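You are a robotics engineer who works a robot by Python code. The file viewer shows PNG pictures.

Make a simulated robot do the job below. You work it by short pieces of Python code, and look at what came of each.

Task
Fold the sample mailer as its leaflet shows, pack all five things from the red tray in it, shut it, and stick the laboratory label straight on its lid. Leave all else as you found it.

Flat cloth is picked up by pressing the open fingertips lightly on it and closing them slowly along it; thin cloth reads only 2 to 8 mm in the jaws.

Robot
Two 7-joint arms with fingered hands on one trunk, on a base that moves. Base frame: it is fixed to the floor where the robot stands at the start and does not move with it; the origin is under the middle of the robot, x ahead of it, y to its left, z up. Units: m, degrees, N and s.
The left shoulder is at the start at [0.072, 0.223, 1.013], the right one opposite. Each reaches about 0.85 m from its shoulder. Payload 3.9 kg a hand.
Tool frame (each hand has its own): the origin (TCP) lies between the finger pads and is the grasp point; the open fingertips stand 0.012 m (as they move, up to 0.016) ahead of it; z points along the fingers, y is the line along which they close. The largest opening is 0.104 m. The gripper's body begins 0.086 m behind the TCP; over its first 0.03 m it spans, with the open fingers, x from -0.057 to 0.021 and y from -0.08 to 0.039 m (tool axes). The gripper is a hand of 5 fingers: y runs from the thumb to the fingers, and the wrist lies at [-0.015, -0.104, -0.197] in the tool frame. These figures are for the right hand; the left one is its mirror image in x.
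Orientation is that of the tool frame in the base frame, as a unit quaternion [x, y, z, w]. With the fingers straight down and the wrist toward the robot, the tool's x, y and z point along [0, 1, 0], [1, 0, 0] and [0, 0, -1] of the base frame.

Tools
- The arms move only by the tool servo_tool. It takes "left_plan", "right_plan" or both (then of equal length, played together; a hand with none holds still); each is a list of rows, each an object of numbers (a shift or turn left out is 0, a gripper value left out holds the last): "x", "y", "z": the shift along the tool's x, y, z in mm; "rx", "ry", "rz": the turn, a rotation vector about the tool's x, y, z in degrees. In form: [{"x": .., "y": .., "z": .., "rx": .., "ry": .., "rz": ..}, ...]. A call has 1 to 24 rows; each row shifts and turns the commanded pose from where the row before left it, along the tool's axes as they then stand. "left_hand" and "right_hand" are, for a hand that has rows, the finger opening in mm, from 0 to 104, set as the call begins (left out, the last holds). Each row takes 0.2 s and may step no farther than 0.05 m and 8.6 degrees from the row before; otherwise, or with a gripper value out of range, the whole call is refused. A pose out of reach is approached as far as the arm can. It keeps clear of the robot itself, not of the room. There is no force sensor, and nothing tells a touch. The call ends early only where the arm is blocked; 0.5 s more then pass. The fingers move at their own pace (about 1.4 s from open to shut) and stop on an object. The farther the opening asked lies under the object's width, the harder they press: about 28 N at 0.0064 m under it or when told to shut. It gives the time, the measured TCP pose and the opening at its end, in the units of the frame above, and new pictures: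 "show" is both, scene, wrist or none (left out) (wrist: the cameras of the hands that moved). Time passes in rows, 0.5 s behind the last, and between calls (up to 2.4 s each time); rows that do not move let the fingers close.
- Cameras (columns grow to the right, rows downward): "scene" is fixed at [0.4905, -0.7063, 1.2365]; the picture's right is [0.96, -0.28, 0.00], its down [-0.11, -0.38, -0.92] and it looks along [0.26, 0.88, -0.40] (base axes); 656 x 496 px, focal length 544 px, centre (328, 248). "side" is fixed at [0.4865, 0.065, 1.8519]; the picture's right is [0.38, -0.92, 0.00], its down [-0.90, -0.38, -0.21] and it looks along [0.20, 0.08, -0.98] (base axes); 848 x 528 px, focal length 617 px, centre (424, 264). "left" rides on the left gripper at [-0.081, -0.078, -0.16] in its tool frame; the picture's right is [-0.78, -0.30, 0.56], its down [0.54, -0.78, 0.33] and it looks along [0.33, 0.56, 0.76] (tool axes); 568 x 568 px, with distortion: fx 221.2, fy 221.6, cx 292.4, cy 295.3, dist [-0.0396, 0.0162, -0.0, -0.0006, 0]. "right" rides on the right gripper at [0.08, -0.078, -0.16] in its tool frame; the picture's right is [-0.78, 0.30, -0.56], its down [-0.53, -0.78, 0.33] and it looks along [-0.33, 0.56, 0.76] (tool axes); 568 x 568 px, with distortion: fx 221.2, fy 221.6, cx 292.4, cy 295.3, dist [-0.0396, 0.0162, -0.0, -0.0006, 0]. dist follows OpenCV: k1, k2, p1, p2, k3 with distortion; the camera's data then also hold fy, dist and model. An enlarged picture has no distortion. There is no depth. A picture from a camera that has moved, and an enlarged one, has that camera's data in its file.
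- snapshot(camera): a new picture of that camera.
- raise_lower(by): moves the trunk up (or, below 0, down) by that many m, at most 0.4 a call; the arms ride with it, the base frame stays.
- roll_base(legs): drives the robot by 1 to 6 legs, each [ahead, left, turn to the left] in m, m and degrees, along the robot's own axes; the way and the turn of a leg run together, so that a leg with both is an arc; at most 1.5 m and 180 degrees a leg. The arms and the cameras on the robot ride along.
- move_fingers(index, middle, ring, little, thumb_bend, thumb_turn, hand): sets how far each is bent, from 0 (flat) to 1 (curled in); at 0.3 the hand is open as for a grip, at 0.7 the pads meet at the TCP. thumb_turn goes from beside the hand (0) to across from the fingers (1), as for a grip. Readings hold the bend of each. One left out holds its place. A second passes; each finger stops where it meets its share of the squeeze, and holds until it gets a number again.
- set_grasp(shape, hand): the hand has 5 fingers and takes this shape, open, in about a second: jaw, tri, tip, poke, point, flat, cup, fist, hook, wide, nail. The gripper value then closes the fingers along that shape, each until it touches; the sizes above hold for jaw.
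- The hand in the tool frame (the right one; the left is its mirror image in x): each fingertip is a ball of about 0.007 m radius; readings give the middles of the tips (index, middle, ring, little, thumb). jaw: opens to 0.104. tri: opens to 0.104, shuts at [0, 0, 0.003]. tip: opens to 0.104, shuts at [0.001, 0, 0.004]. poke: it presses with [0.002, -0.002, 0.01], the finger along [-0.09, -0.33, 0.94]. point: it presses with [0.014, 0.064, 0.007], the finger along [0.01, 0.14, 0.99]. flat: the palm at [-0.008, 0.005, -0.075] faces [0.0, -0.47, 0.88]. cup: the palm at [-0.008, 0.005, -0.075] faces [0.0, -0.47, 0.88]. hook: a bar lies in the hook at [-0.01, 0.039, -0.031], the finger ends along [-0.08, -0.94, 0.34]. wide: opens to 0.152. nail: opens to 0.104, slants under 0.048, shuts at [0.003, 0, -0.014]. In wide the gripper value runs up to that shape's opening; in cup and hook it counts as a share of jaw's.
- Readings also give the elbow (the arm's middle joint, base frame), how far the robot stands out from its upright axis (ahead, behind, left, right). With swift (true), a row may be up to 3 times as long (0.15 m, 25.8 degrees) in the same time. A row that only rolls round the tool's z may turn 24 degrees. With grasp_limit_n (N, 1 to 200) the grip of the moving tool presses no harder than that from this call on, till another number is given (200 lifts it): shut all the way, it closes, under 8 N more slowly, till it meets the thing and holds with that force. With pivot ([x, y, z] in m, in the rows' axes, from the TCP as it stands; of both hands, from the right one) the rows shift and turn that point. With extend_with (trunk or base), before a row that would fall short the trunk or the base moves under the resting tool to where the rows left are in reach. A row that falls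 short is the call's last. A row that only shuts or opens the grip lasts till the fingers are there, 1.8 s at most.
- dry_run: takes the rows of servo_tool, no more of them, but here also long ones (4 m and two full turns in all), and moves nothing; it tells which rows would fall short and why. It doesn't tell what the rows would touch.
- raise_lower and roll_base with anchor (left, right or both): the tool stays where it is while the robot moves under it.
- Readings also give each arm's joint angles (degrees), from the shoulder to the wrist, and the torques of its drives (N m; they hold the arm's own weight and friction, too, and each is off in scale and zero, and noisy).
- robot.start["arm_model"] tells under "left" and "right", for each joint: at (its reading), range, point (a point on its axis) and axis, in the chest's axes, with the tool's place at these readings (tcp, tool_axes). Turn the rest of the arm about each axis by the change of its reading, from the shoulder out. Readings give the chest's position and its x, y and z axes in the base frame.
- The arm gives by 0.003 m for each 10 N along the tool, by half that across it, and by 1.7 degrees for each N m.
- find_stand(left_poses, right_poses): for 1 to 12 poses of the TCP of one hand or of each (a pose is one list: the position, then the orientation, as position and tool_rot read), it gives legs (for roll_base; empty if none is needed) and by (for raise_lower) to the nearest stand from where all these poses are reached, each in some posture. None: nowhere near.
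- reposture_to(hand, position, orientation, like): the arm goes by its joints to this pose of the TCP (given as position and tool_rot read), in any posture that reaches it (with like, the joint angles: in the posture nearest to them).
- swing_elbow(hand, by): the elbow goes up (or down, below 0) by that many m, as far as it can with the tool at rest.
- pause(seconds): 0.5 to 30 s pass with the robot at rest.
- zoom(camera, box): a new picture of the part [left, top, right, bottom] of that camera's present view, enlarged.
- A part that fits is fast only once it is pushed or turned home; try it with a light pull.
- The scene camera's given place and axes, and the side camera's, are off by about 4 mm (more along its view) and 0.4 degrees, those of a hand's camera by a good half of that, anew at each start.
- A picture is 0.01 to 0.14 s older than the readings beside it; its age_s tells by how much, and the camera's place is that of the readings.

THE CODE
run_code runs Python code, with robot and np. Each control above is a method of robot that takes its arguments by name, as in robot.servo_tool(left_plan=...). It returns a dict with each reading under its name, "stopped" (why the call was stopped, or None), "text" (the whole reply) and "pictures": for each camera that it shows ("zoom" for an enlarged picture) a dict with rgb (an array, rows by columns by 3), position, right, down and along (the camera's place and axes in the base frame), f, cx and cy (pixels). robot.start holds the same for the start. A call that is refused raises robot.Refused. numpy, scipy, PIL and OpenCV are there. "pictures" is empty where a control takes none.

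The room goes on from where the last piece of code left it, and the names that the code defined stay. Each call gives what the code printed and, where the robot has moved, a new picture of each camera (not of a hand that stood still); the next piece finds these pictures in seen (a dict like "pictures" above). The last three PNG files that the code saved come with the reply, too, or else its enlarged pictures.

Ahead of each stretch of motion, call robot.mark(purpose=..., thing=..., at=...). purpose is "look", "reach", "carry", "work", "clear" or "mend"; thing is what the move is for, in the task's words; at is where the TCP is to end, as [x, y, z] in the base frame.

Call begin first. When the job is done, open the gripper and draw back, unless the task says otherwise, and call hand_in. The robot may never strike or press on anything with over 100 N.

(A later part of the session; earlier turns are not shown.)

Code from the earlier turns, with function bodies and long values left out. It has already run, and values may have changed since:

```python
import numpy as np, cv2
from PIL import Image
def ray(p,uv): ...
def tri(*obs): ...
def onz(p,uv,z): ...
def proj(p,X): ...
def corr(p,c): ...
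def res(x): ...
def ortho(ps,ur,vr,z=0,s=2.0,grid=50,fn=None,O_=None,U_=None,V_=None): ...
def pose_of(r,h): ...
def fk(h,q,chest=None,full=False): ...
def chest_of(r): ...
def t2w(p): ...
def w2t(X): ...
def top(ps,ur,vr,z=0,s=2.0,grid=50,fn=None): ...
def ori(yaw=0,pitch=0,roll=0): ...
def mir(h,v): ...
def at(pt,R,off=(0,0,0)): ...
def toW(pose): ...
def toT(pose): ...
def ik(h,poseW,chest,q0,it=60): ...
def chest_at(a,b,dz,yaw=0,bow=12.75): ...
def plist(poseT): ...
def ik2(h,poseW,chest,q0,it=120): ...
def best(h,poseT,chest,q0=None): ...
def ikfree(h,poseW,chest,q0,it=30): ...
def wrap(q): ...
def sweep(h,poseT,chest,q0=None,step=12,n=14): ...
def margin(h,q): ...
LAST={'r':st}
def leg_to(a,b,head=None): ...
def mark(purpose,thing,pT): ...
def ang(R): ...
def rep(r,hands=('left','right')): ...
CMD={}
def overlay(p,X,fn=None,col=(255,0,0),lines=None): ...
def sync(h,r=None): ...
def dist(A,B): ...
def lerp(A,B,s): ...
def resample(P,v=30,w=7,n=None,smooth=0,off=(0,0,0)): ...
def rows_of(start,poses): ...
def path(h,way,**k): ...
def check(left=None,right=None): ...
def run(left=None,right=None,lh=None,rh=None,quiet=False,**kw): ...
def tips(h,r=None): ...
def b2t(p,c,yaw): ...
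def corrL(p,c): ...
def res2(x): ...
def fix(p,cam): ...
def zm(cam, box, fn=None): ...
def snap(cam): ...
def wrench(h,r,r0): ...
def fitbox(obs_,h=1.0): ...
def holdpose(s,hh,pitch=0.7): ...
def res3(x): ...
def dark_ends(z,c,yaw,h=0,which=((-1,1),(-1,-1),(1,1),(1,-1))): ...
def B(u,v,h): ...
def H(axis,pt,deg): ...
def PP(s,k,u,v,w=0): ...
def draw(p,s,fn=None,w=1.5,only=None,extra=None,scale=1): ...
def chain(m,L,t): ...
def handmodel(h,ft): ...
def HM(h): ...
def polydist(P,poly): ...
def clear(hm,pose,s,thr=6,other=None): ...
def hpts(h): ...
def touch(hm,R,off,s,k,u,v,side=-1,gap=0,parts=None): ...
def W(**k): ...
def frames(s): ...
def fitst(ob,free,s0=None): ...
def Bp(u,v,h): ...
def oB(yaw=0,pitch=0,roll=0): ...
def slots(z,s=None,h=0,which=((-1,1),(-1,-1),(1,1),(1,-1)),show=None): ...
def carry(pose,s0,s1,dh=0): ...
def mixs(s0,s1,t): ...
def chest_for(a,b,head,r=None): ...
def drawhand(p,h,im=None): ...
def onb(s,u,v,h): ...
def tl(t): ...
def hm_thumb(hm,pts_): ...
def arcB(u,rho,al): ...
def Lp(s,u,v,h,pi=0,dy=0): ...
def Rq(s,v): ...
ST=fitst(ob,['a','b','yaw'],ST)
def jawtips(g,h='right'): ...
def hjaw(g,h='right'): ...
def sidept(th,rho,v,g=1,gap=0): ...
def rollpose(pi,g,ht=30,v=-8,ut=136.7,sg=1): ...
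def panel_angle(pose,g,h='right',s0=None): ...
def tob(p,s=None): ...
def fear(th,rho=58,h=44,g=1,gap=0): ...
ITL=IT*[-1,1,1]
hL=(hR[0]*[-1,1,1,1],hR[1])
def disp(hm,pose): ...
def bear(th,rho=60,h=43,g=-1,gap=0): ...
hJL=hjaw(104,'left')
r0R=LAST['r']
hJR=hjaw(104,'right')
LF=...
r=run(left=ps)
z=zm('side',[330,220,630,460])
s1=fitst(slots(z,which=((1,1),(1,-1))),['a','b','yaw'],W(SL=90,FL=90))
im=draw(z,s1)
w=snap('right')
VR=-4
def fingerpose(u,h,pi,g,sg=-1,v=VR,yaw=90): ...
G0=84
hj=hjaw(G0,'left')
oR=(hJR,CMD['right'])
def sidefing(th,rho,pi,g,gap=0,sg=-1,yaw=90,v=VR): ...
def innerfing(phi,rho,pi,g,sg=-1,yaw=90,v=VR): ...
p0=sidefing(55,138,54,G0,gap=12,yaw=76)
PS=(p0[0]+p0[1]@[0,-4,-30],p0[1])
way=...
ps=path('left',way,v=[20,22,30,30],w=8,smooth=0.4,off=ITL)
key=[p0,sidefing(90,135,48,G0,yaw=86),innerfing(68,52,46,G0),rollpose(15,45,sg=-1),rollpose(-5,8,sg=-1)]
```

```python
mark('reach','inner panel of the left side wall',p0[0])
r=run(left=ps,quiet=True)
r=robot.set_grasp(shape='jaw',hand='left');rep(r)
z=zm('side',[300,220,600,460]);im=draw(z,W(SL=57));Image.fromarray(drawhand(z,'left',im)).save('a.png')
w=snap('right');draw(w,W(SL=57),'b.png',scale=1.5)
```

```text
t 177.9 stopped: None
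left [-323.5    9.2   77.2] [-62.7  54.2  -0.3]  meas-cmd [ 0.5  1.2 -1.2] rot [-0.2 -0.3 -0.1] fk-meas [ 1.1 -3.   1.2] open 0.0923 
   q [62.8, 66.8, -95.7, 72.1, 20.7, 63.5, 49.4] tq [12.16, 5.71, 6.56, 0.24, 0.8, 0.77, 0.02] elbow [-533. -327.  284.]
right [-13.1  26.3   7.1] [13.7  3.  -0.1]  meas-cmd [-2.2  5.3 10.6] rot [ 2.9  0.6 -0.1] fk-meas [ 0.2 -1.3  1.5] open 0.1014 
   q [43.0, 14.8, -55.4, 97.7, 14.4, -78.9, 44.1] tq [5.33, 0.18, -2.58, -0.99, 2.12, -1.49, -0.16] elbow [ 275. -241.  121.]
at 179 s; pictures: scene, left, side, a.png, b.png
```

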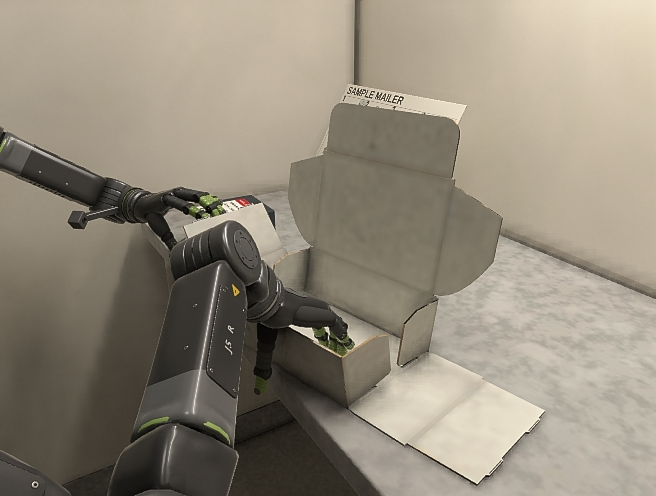

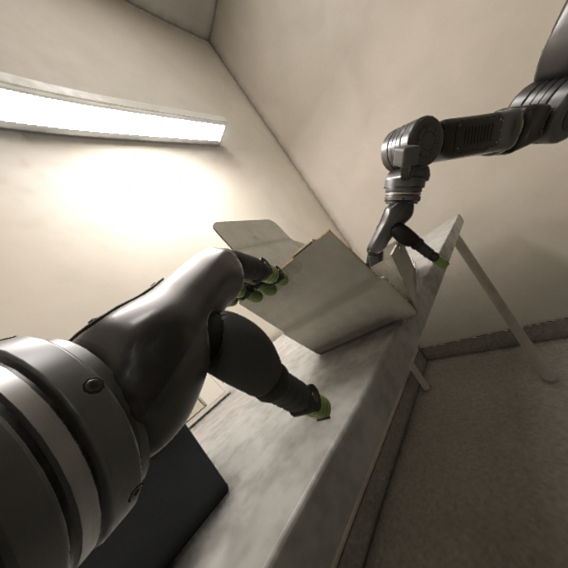

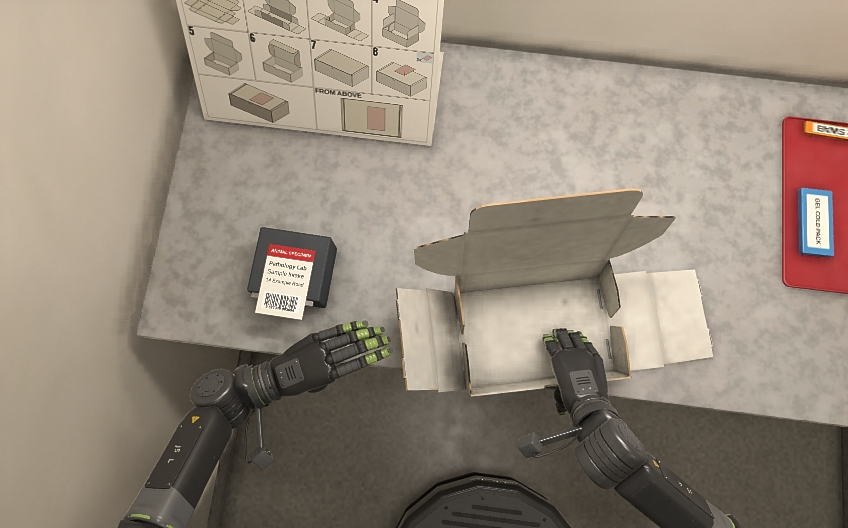

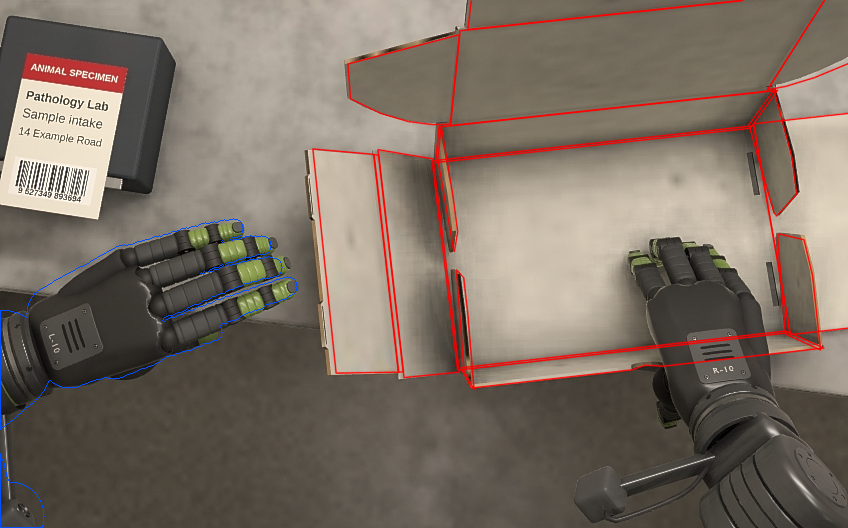

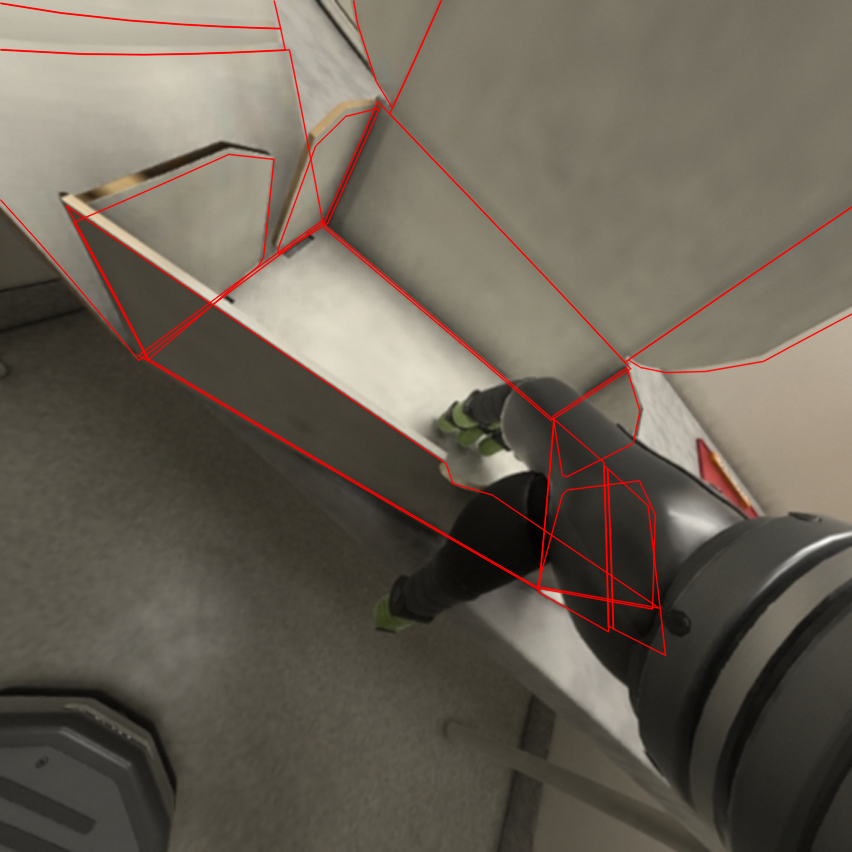

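```python
def rollstate(phi,rho,ht,sg=-1,ut=136.7,v=VR,yaw=90):
    hh='right' if sg>0 else 'left'
    s=W(SL=90,IL=phi,SR=90,IR=phi);k='IL' if sg<0 else 'IR'
    p=tob(PP(s,k,sg*(216+rho),0,-8.5));du,dh=ut-abs(p[0]),p[2]-ht
    g=np.hypot(du,dh)-15;pi=np.degrees(np.arctan2(dh,du))
    return g,pi+0.7,at(onb(ST,sg*ut,v,ht),oB(yaw*sg,pi+0.7),jawtips(max(g,0),hh)[4])
for phi,rho,ht in ((75,52,36),(90,52,36),(105,52,35),(120,52,34),(135,52,33),(150,52,32),(165,52,30),(172,52,30),(180,52,30)):
    g,pi,p=rollstate(phi,rho,ht);print(phi,round(g),round(pi),np.round(tob(p[0])),clear(hjaw(max(g,0),'left'),p,W(SL=90,IL=phi,FL=90,BL=90),5,oR),disp(hjaw(max(g,0),'left'),p))
G0=78;hj=hjaw(G0,'left')
way=[sidefing(56,136,54,G0,gap=8,yaw=76),sidefing(62,136,54,G0,yaw=77),sidefing(72,136,52,G0,yaw=80),sidefing(82,136,50,G0,yaw=84),sidefing(91,137,48,G0,yaw=87)]+[innerfing(phi,52,pi,G0) for phi,pi in ((20,47),(40,46),(58,44),(75,42),(88,38))]
off=np.array([0,*jawtips(G0,'left')[1][1:]])
ps=path('left',way,v=[14,14,20,20,20,18,18,18,16,14],smooth=0.3,off=off)
for p in ps: print(np.round(tob(p[0]+p[1]@off)),np.round(tob(p[0]+p[1]@jawtips(G0,'left')[4])),disp(hj,p))
check(left=ps)
```

```text
75 78 50 [-111.   -4.   75.] ['FL:thT 5', 'SL:thT -0', 'IL:midT -0'] ['DISP wrist 10']
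90 72 42 [-108.   -4.   69.] ['FL:thT 5', 'SL:thT -0', 'IL:midT -0'] []
105 64 34 [-107.   -4.   62.] ['FL:thT 5', 'SL:thT -0', 'IL:midT -0'] []
120 55 26 [-107.   -4.   56.] ['FL:thT 5', 'SL:thT -0', 'IL:midT -0'] []
135 45 18 [-110.   -4.   49.] ['FL:thT 4', 'SL:thT -0', 'IL:midT -0'] []
150 34 11 [-113.   -4.   43.] ['FL:thT 4', 'SL:thT -0', 'IL:midT -0'] []
165 22 4 [-118.   -4.   37.] ['FL:thT 4', 'SL:thT -0', 'IL:midT -0'] []
172 16 0 [-121.   -4.   35.] ['FL:thT 4', 'SL:thT -0', 'IL:midT -0'] []
180 9 -5 [-124.   -4.   33.] ['BL:midT 3', 'FL:idxT 3', 'SL:thT -0', 'IL:midT -0'] []
[-239.   -8.  108.] [-293.  -22.   34.] []
[-226.   -6.  104.] [-280.  -19.   30.] []
[-214.   -4.  105.] [-268.  -17.   31.] []
[-203.   -4.  113.] [-257.  -17.   38.] []
[-187.   -4.  121.] [-244.  -15.   48.] []
[-169.   -4.  128.] [-228.  -13.   57.] []
[-151.   -4.  133.] [-212.  -10.   63.] []
[-132.   -4.  136.] [-196.   -7.   68.] []
[-115.   -4.  137.] [-180.   -4.   70.] []
[-99.  -4. 131.] [-165.   -4.   65.] []
[-86.  -4. 120.] [-154.   -4.   57.] []
[-77.  -4. 107.] [-147.   -4.   46.] []
[-72.  -4.  95.] [-146.   -4.   39.] []
left every row is in reach
left
at 181 s; pictures: scene, side
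```

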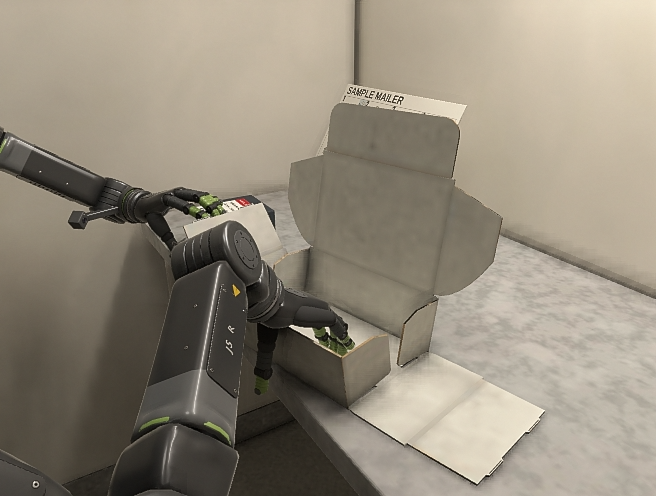

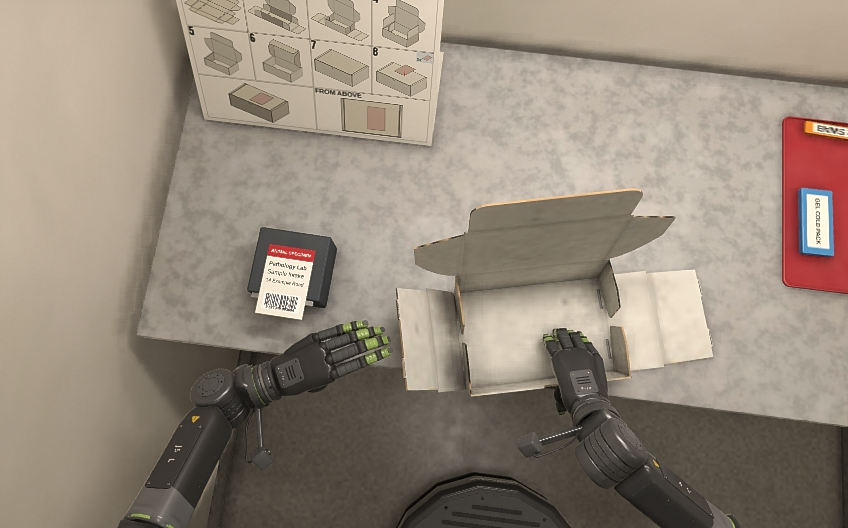

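```python
g,pi,pe=rollstate(86,52,36);G0=round(g);print(g,pi);hj=hjaw(G0,'left')
way=[sidefing(56,136,54,G0,gap=8,yaw=76),sidefing(62,136,54,G0,yaw=77),sidefing(72,136,52,G0,yaw=80),sidefing(82,136,50,G0,yaw=84),sidefing(91,137,48,G0,yaw=87)]+[innerfing(phi,52,pi_,G0) for phi,pi_ in ((20,47),(40,46),(58,45),(73,44))]+[pe]
off=np.array([0,*jawtips(G0,'left')[1][1:]])
ps=path('left',way,v=[12,14,20,20,20,18,18,18,16,14],smooth=0.3,off=off)
mark('work','inner panel of the left side wall',ps[-1][0])
r=run(left=ps,lh=G0)
print(wrench('right',r,r0R),np.round(tob(tips('left')),1))
sx=W(SL=90,IL=86,FL=92,BL=92)
z=zm('side',[380,250,600,440]);s1=fitst(slots(z,which=((1,1),(1,-1))),['a','b','yaw'],sx);im=draw(z,sx);Image.fromarray(drawhand(z,'left',im)).save('a.png')
w=snap('right');draw(w,sx,'b.png',scale=1.5)
```

```text
73.37485420604395 43.9389585929958
t 184.9 stopped: None
left [-157.2   63.9   71.6] [-76.5  44.5  -0.1]  meas-cmd [0.4 1.  0.5] rot [ 0.  -0.6  0.1] fk-meas [ 1.  -2.2  1.3] open 0.0726 
   q [74.2, 45.3, -101.1, 67.4, 7.2, 52.5, 62.3] tq [15.44, 1.04, 6.31, 0.24, 0.47, 0.25, 0.03] elbow [-460. -225.  277.]
[ -3.3  -4.8 -21. ] [[ -74.3   -9.8   98.8]
 [ -73.5    7.2  100. ]
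 [ -76.2   23.8  102.7]
 [ -85.3   40.6  111.1]
 [-137.2   -3.2   39. ]]
{'a': -53.0, 'b': 92.0, 'yaw': 13.5} res mm [0. 0.]
at 185 s; pictures: scene, left, side, a.png, b.png
```

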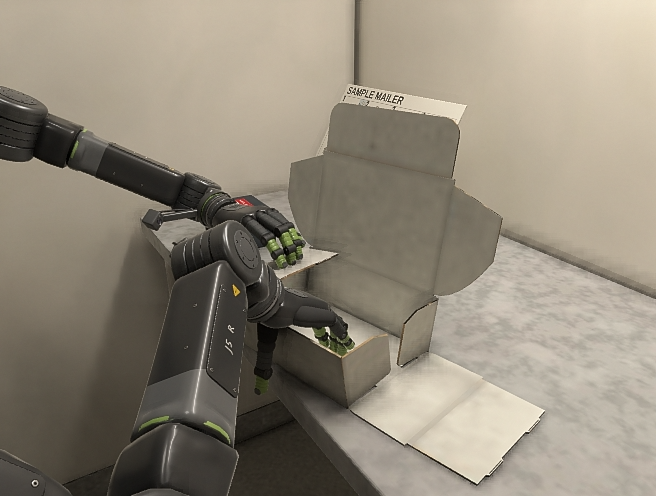

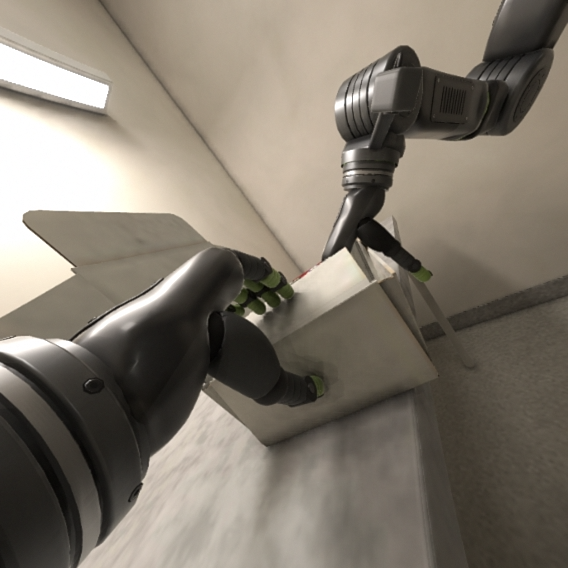

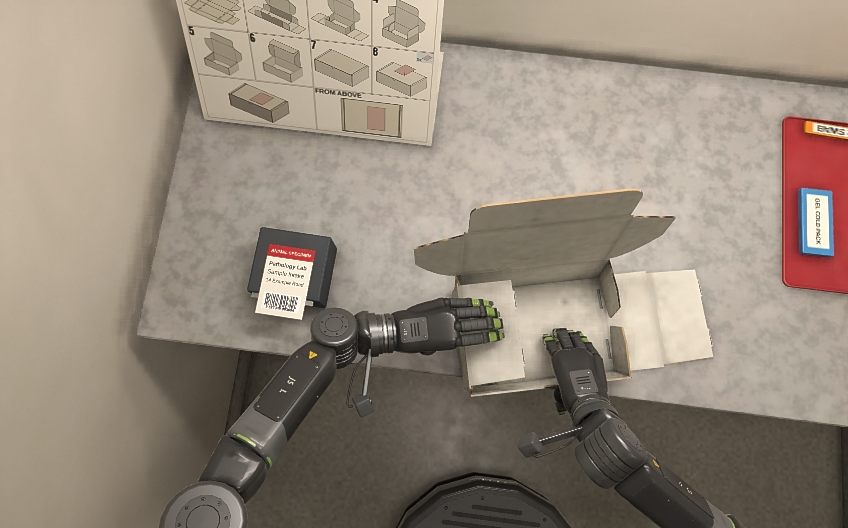

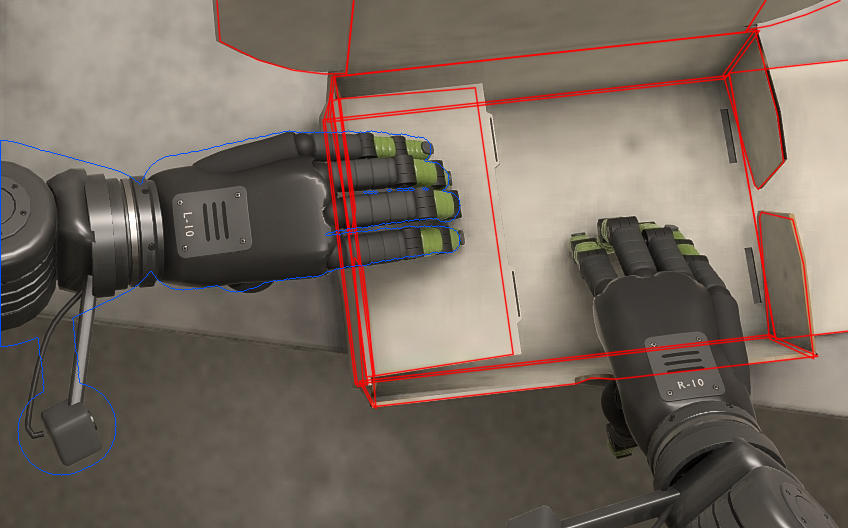

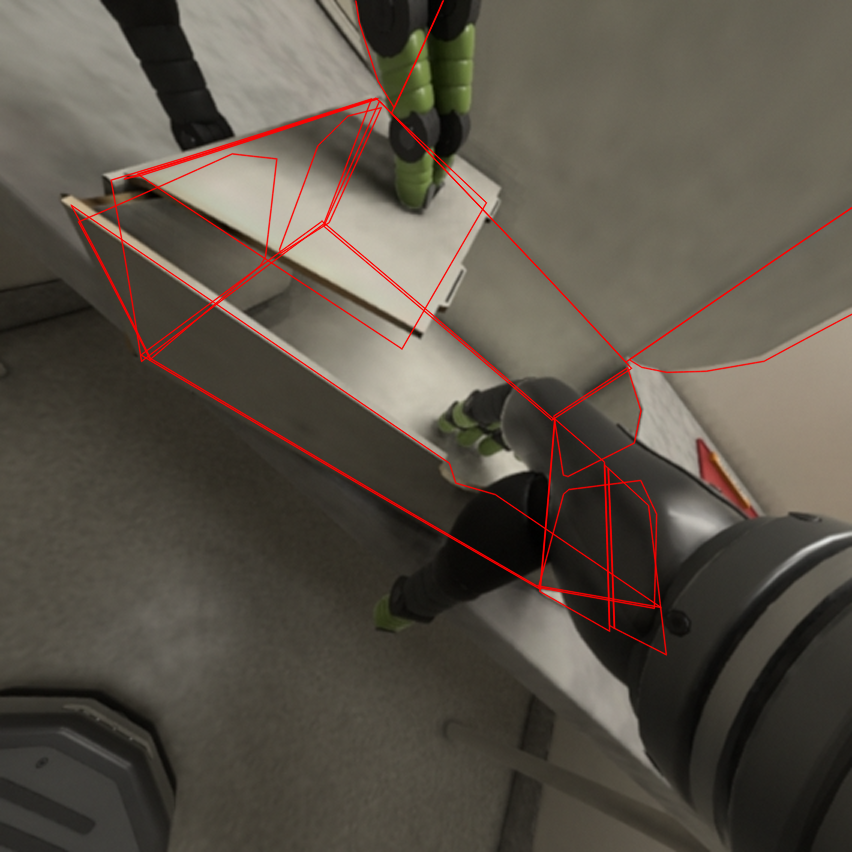

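```python
for phi,ht,ut in ((120,35,139),(149,33,139)):
    g,pi,p=rollstate(phi,52,ht,ut=ut);print(phi,g,pi)
    r=run(left=path('left',[p],v=20,w=8.4),lh=round(g),quiet=True)
rep(r);print(wrench('right',r,r0R),np.round(tob(tips('left')),1))
sx=W(SL=88,IL=149,FL=90,BL=90)
z=zm('side',[380,250,600,440]);im=draw(z,sx);Image.fromarray(drawhand(z,'left',im)).save('a.png')
w=snap('right');draw(w,sx,'b.png',scale=1.5)
```

```text
120 57.070933401894735 24.610681683516813
149 36.912534730230554 9.65784189885001
t 187.0 stopped: None
left [-160.4   63.1   44. ] [-76.3   9.8  -0.1]  meas-cmd [2.5 1.5 0.3] rot [-0.  -0.2  0.3] fk-meas [ 0.7 -2.9  0.1] open 0.0552 
   q [98.9, 36.4, -129.0, 75.4, -14.7, 35.7, 93.0] tq [16.56, -0.36, 4.46, -1.81, -0.12, -0.25, 0.02] elbow [-419. -181.  376.]
right [-11.8  26.6   6.3] [13.8  2.8 -0.2]  meas-cmd [-1.   5.7  9.8] rot [ 2.8  0.4 -0. ] fk-meas [-0.1 -1.7  2.5] open 0.1014 
   q [43.0, 14.7, -55.5, 97.5, 14.3, -78.7, 44.1] tq [5.44, 0.79, -2.57, -0.76, 1.99, -1.54, -0.15] elbow [ 272. -240.  124.]
[ -1.8  -7.4 -18.7] [[ -74.7   -9.    45.8]
 [ -73.9    7.8   46.6]
 [ -74.9   24.3   50. ]
 [ -79.3   39.7   61.7]
 [-141.1   -4.4   36.4]]
at 187 s; pictures: scene, left, side, a.png, b.png
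```

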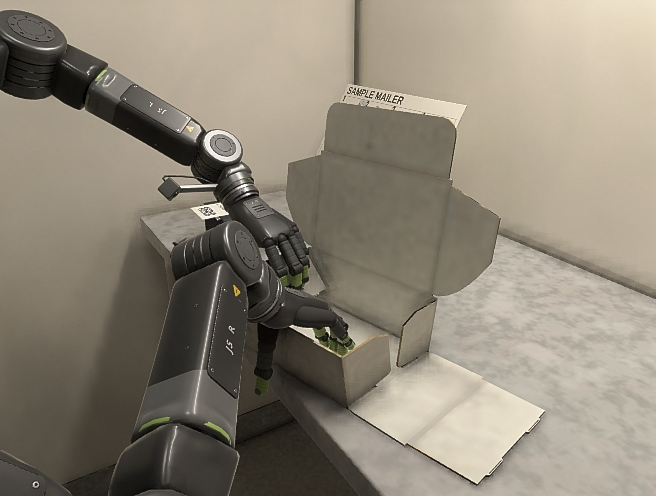

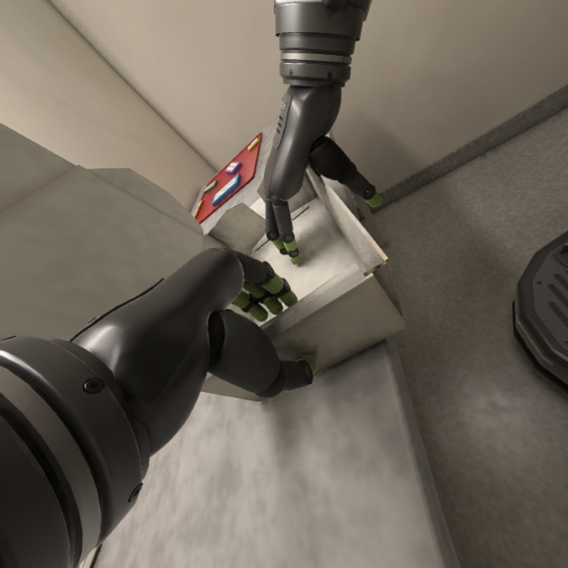

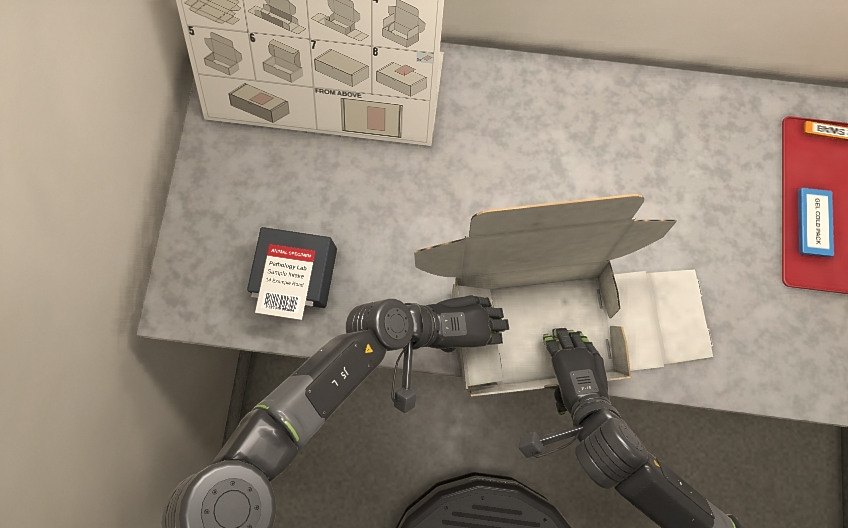

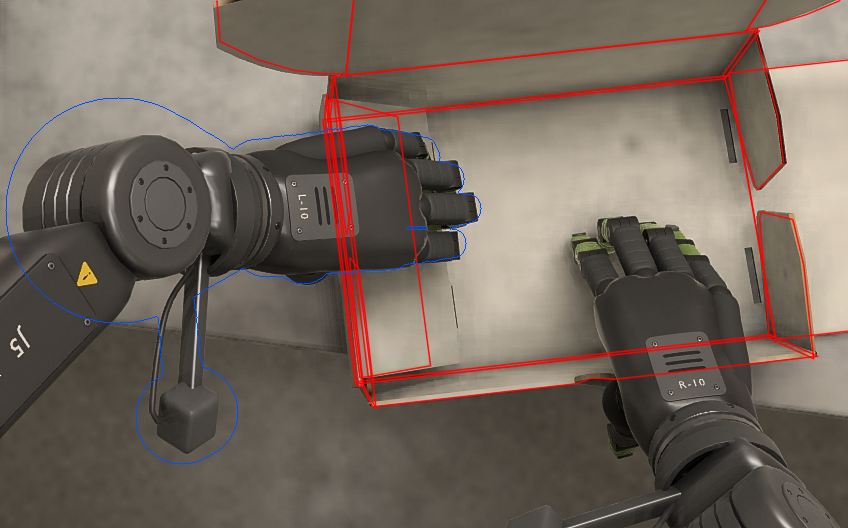

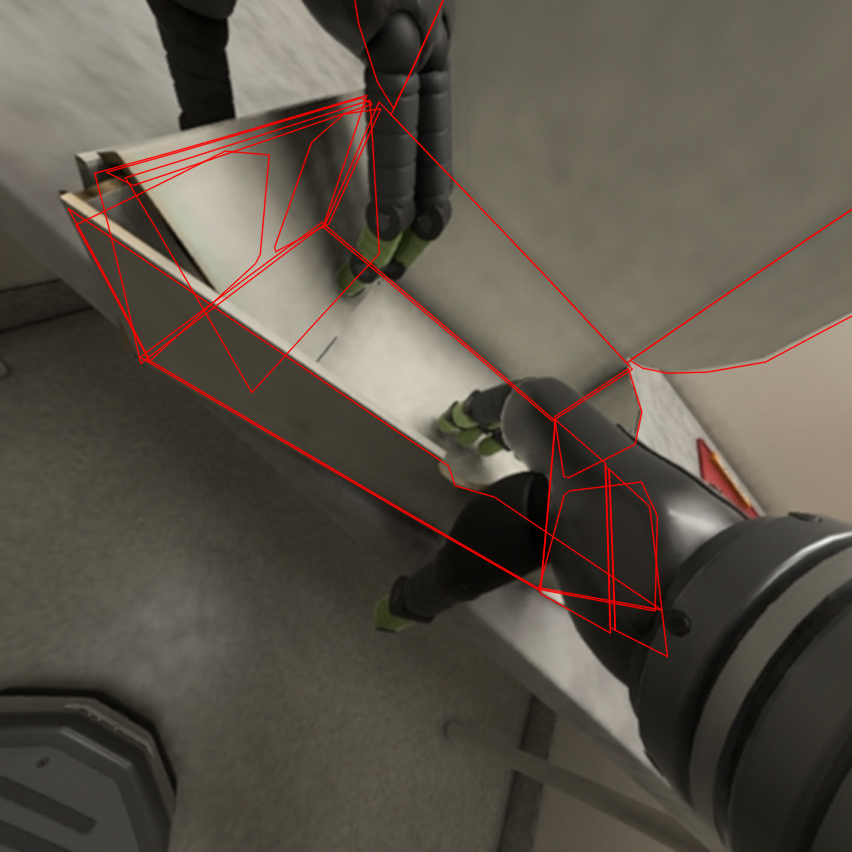

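```python
import re,json
def tipsnow(h):
    t=robot.dry_run(**{h+'_plan':[{'z':0.0}]})['text'];return np.array([w2t(x) for x in json.loads(t.split('(base frame):')[1].strip().split('\n')[0])])
print(np.round(tob(tipsnow('left')),1))
print(LAST['r']['left_bend'])
zm('right',[20,30,300,300],'a.png');zm('left',[200,200,440,420],'b.png');zm('side',[440,265,540,405],'c.png')
```

```text
[[ -78.6   -9.5   44.5]
 [ -77.     7.9   45.5]
 [ -77.2   24.    48.5]
 [ -83.2   39.9   60.5]
 [-139.7   -4.3   35.5]]
[0.48, 0.46, 0.48, 0.51, 0.51, 1.0]
at 187 s; pictures: scene, side, a.png, b.png, c.png
```

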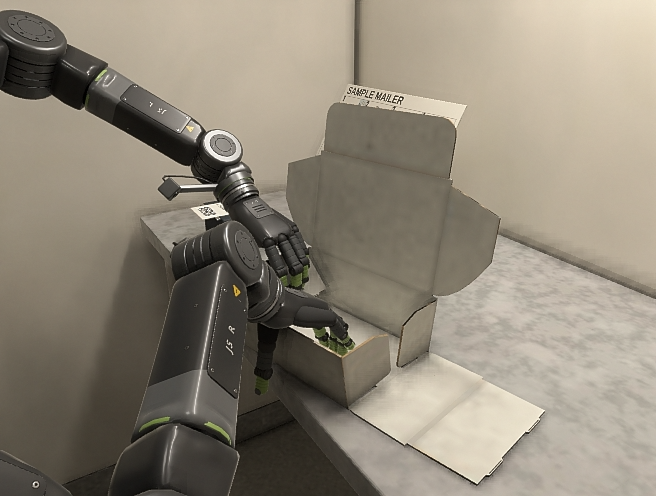

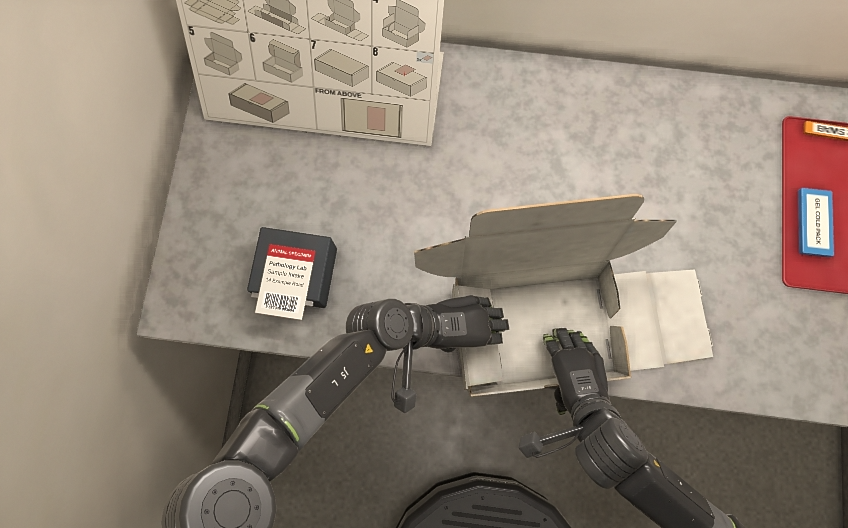

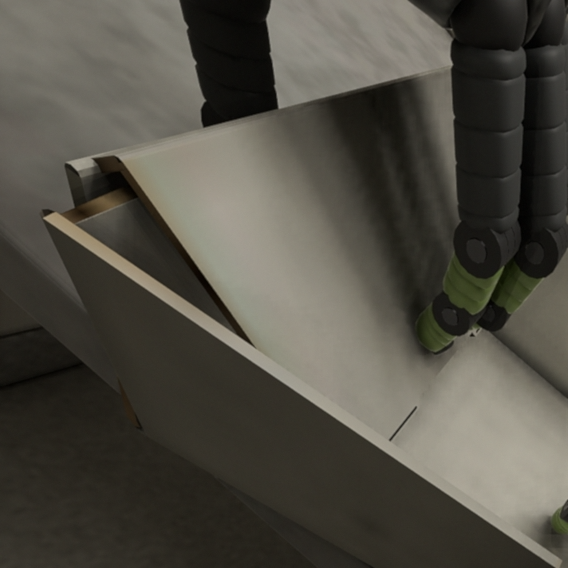

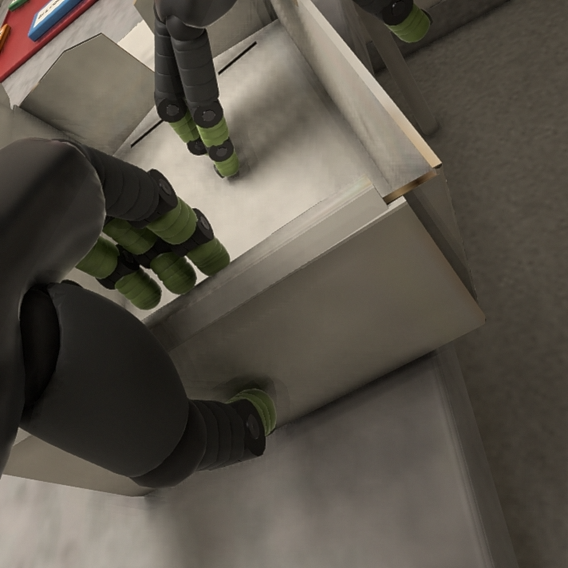

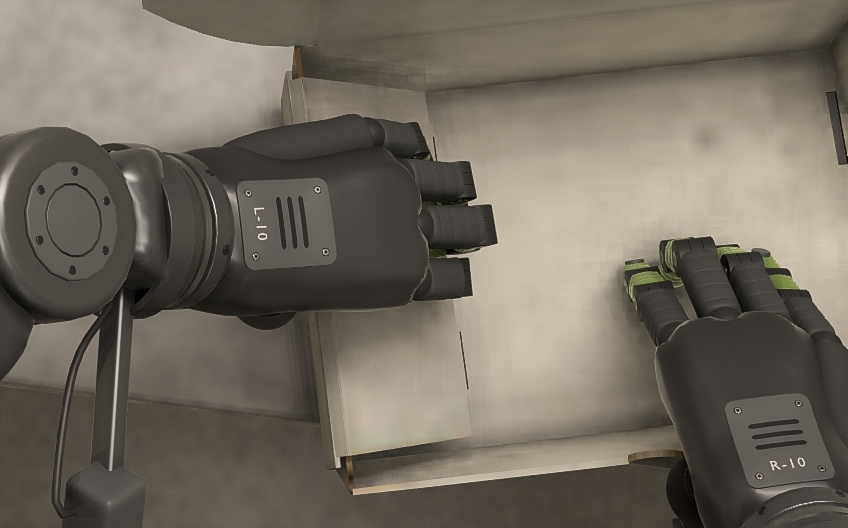

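```python
g,pi,p=rollstate(160,52,32,ut=138);print(g,pi,np.round(tob(p[0]),1),np.round(tob(CMD['left'][0]),1))
ps=path('left',[p],n=4)
r=run(left=ps,lh=18)
print(wrench('right',r,r0R),np.round(tob(tips('left')),1))
zm('right',[20,30,300,300],'a.png');zm('left',[200,200,440,420],'b.png');zm('side',[440,265,540,405],'c.png')
```

```text
27.192542765594013 4.362553678385731 [-116.9   -4.    39.5] [-114.    -4.    43.7]
t 188.7 stopped: None
left [-162.5   61.8   42.8] [-76.3   5.1  -0.1]  meas-cmd [3.3 0.9 3.3] rot [ 0.  -0.7  0.3] fk-meas [ 0.9 -2.1 -0.2] open 0.0479 
   q [99.7, 34.5, -129.4, 75.0, -22.3, 35.8, 101.0] tq [14.65, 0.67, 3.46, -1.66, -0.47, -0.11, -0.09] elbow [-411. -178.  388.]
[ -0.8  -7.7 -19.1] [[ -80.7   -9.5   41.5]
 [ -77.9    7.3   42.2]
 [ -79.4   23.7   46.1]
 [ -83.9   39.8   57. ]
 [-140.3   -5.    38.2]]
at 190 s; pictures: scene, left, side, a.png, b.png, c.png
```

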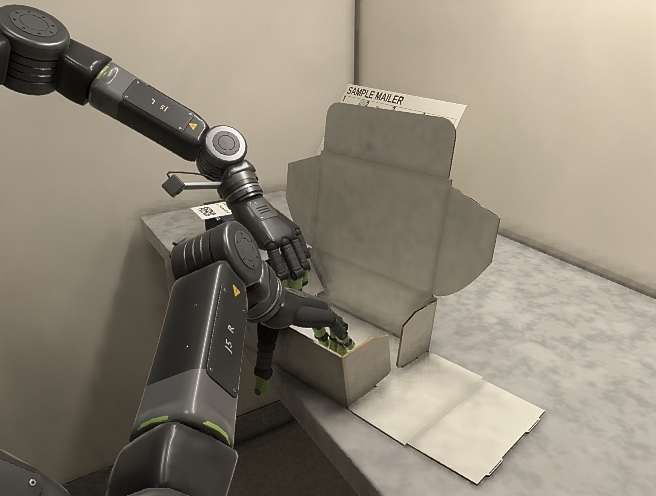

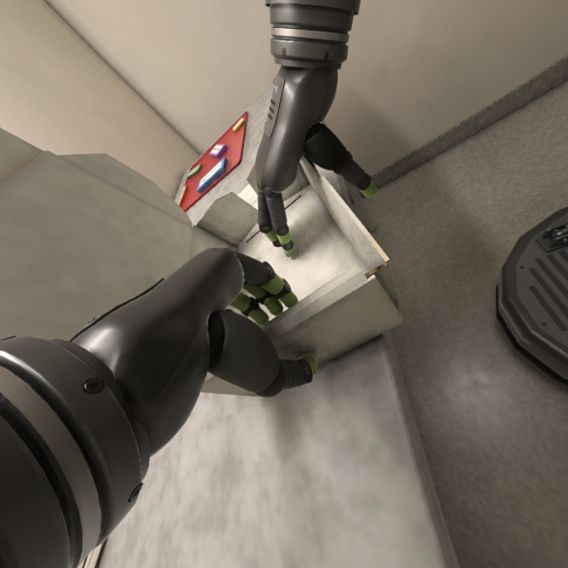

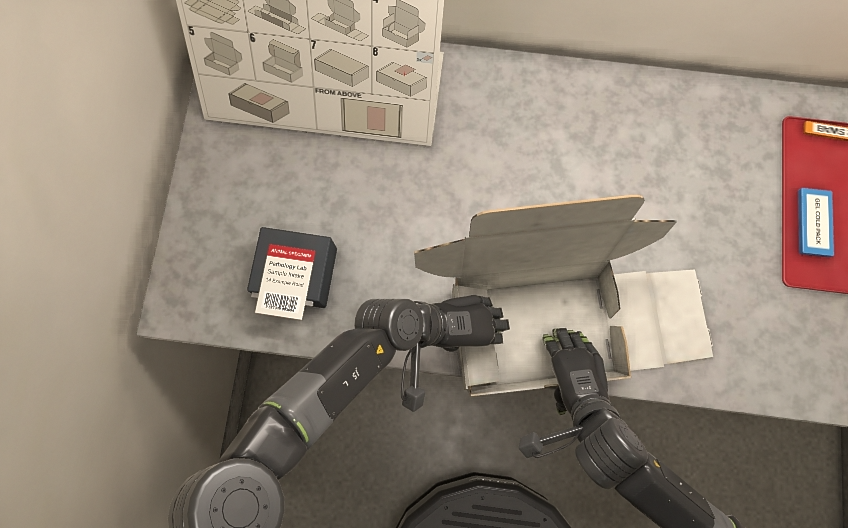

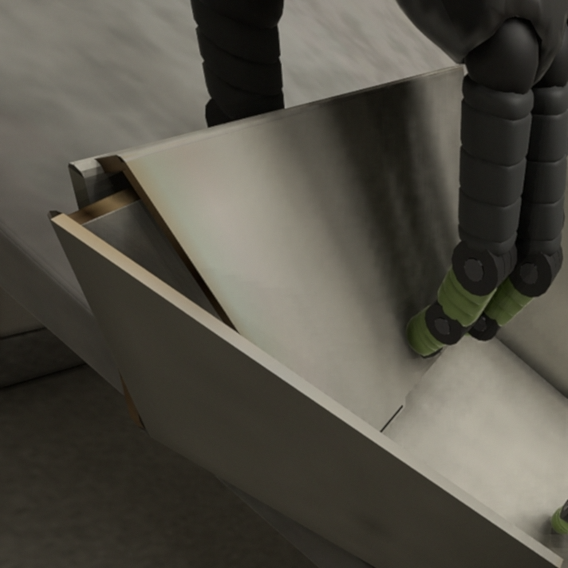

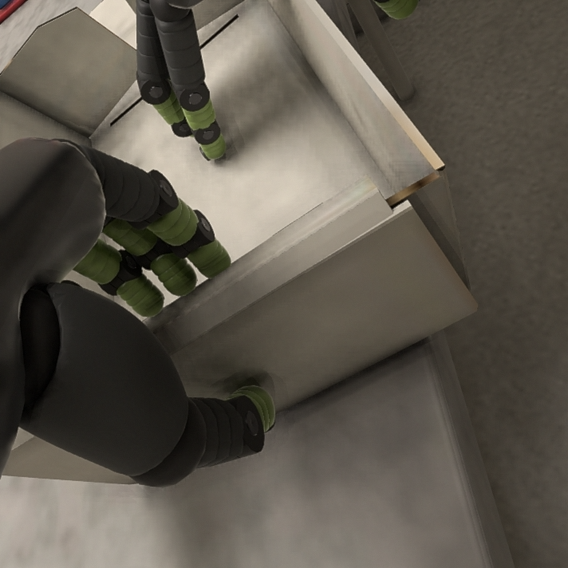

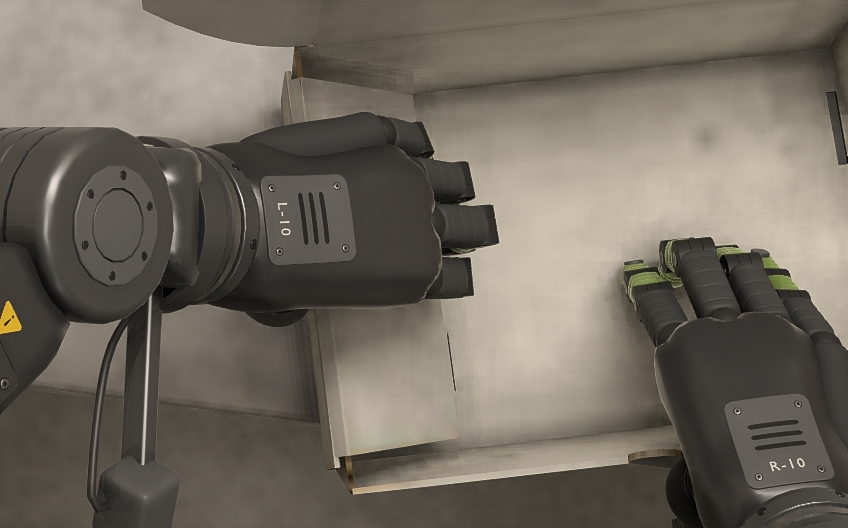

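```python
rL0=LAST['r']
p=(CMD['left'][0]+(onb(ST,9,0,2)-onb(ST,0,0,0)),oB(-90,7))
ps=path('left',[p],n=3)
r=run(left=ps+ps[-1:]*2)
print(wrench('right',r,r0R),wrench('left',r,rL0),np.round(tob(tips('left')),1))
zm('right',[20,30,300,300],'a.png');zm('left',[200,200,440,420],'b.png');zm('side',[440,265,540,405],'c.png')
print(np.round(tob(tipsnow('left')),1))
```

```text
t 193.6 stopped: None
left [-158.2   63.4   40.8] [-76.5   6.8  -0.2]  meas-cmd [-1.2  0.4 -0.7] rot [-0.3  0.1  0.1] fk-meas [ 0.  -1.3  1. ] open 0.0418 
   q [98.2, 34.9, -127.6, 74.5, -21.5, 36.0, 99.5] tq [17.82, -2.61, 7.17, -0.66, 0.73, -0.41, 0.09] elbow [-409. -177.  380.]
[ -2.7  -5.8 -20. ] [6.7 1.7 4.6] [[ -80.3   -8.7   40.6]
 [ -79.     8.5   39.9]
 [ -82.    24.7   44.5]
 [ -83.9   39.6   55.9]
 [-136.3   -4.6   35.1]]
[[ -78.6   -9.5   40.5]
 [ -77.     7.9   40.5]
 [ -80.3   24.6   43.5]
 [ -81.    39.8   55.5]
 [-133.8   -4.1   34.5]]
at 194 s; pictures: scene, left, side, a.png, b.png, c.png
```

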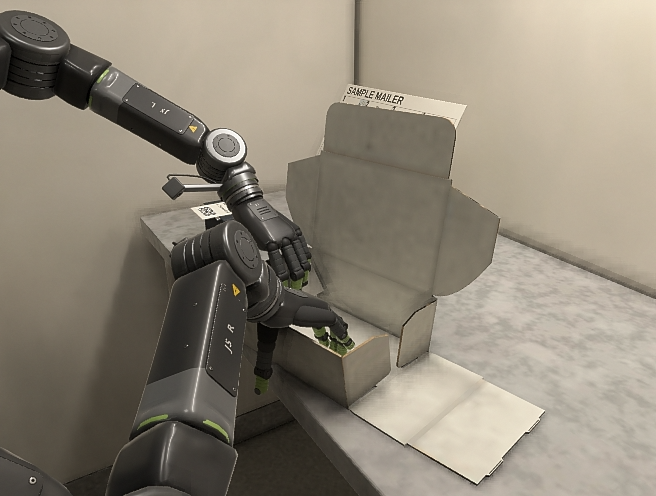

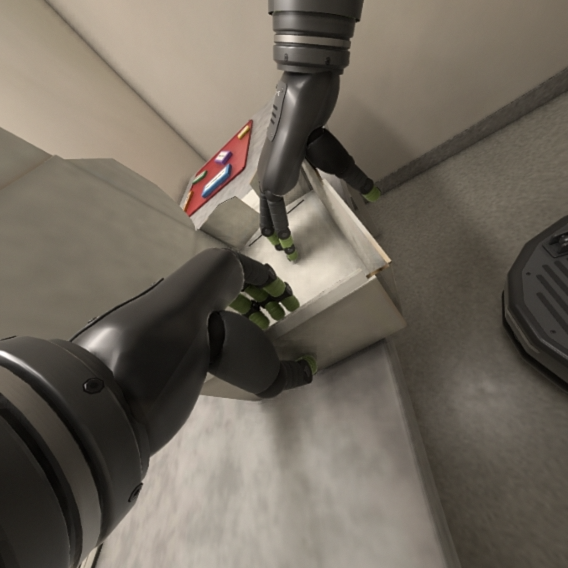

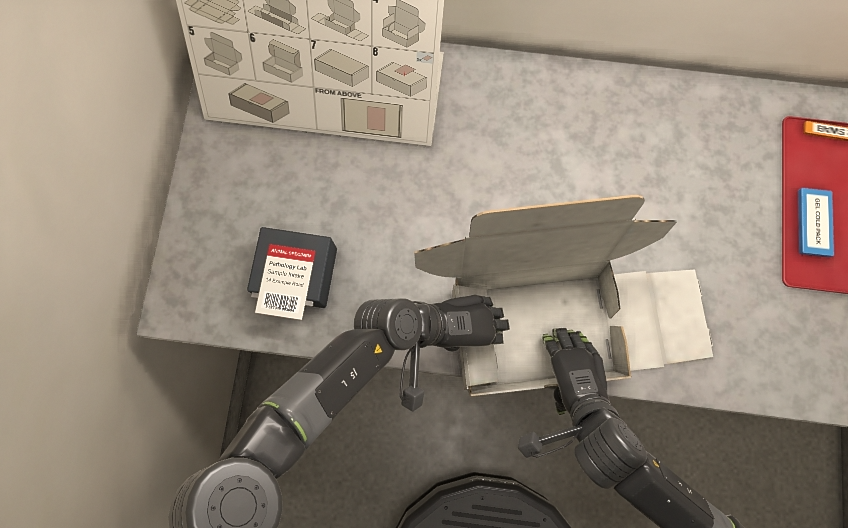

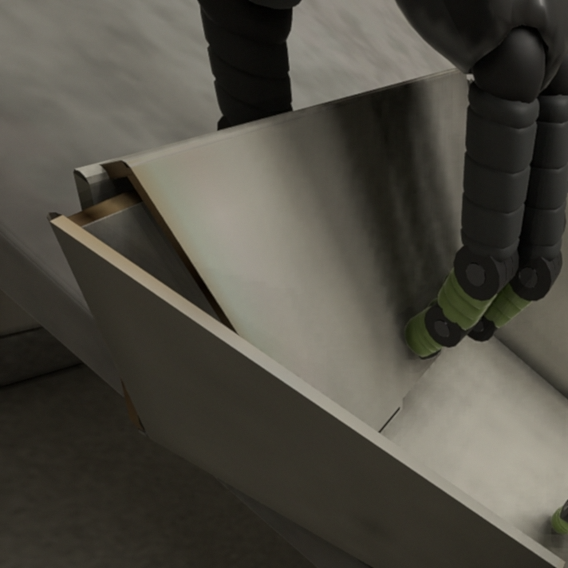

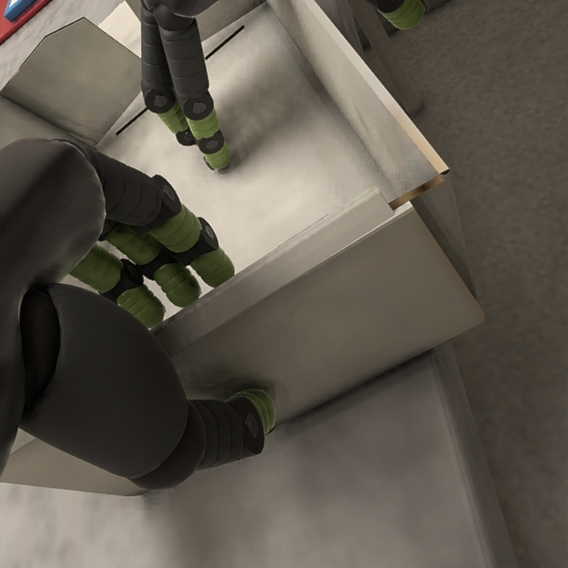

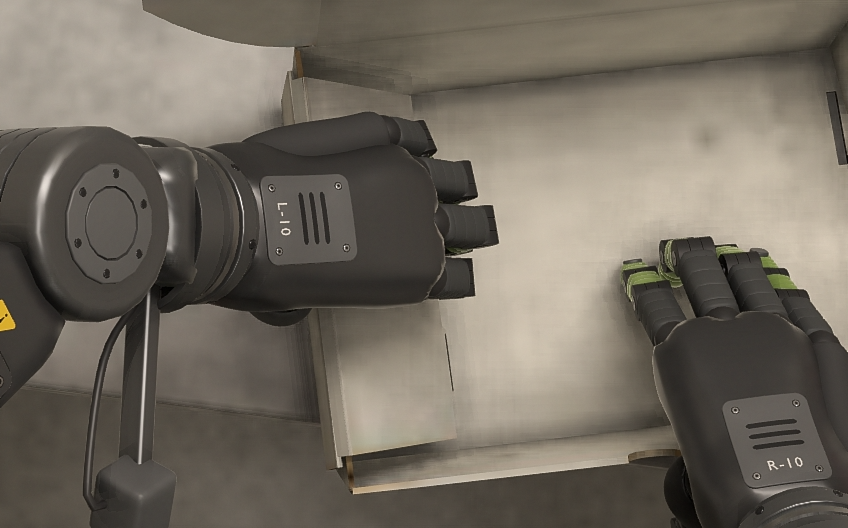

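```python
za=zm('right',[30,85,130,185],'a.png');zb=zm('left',[340,250,420,350],'b.png');zc=zm('side',[445,355,510,400],'c.png')
print(za['rgb'].shape,zb['rgb'].shape,zc['rgb'].shape)
```

```text
(568, 568, 3) (568, 568, 3) (528, 848, 3)
at 194 s; pictures: a.png, b.png, c.png
```

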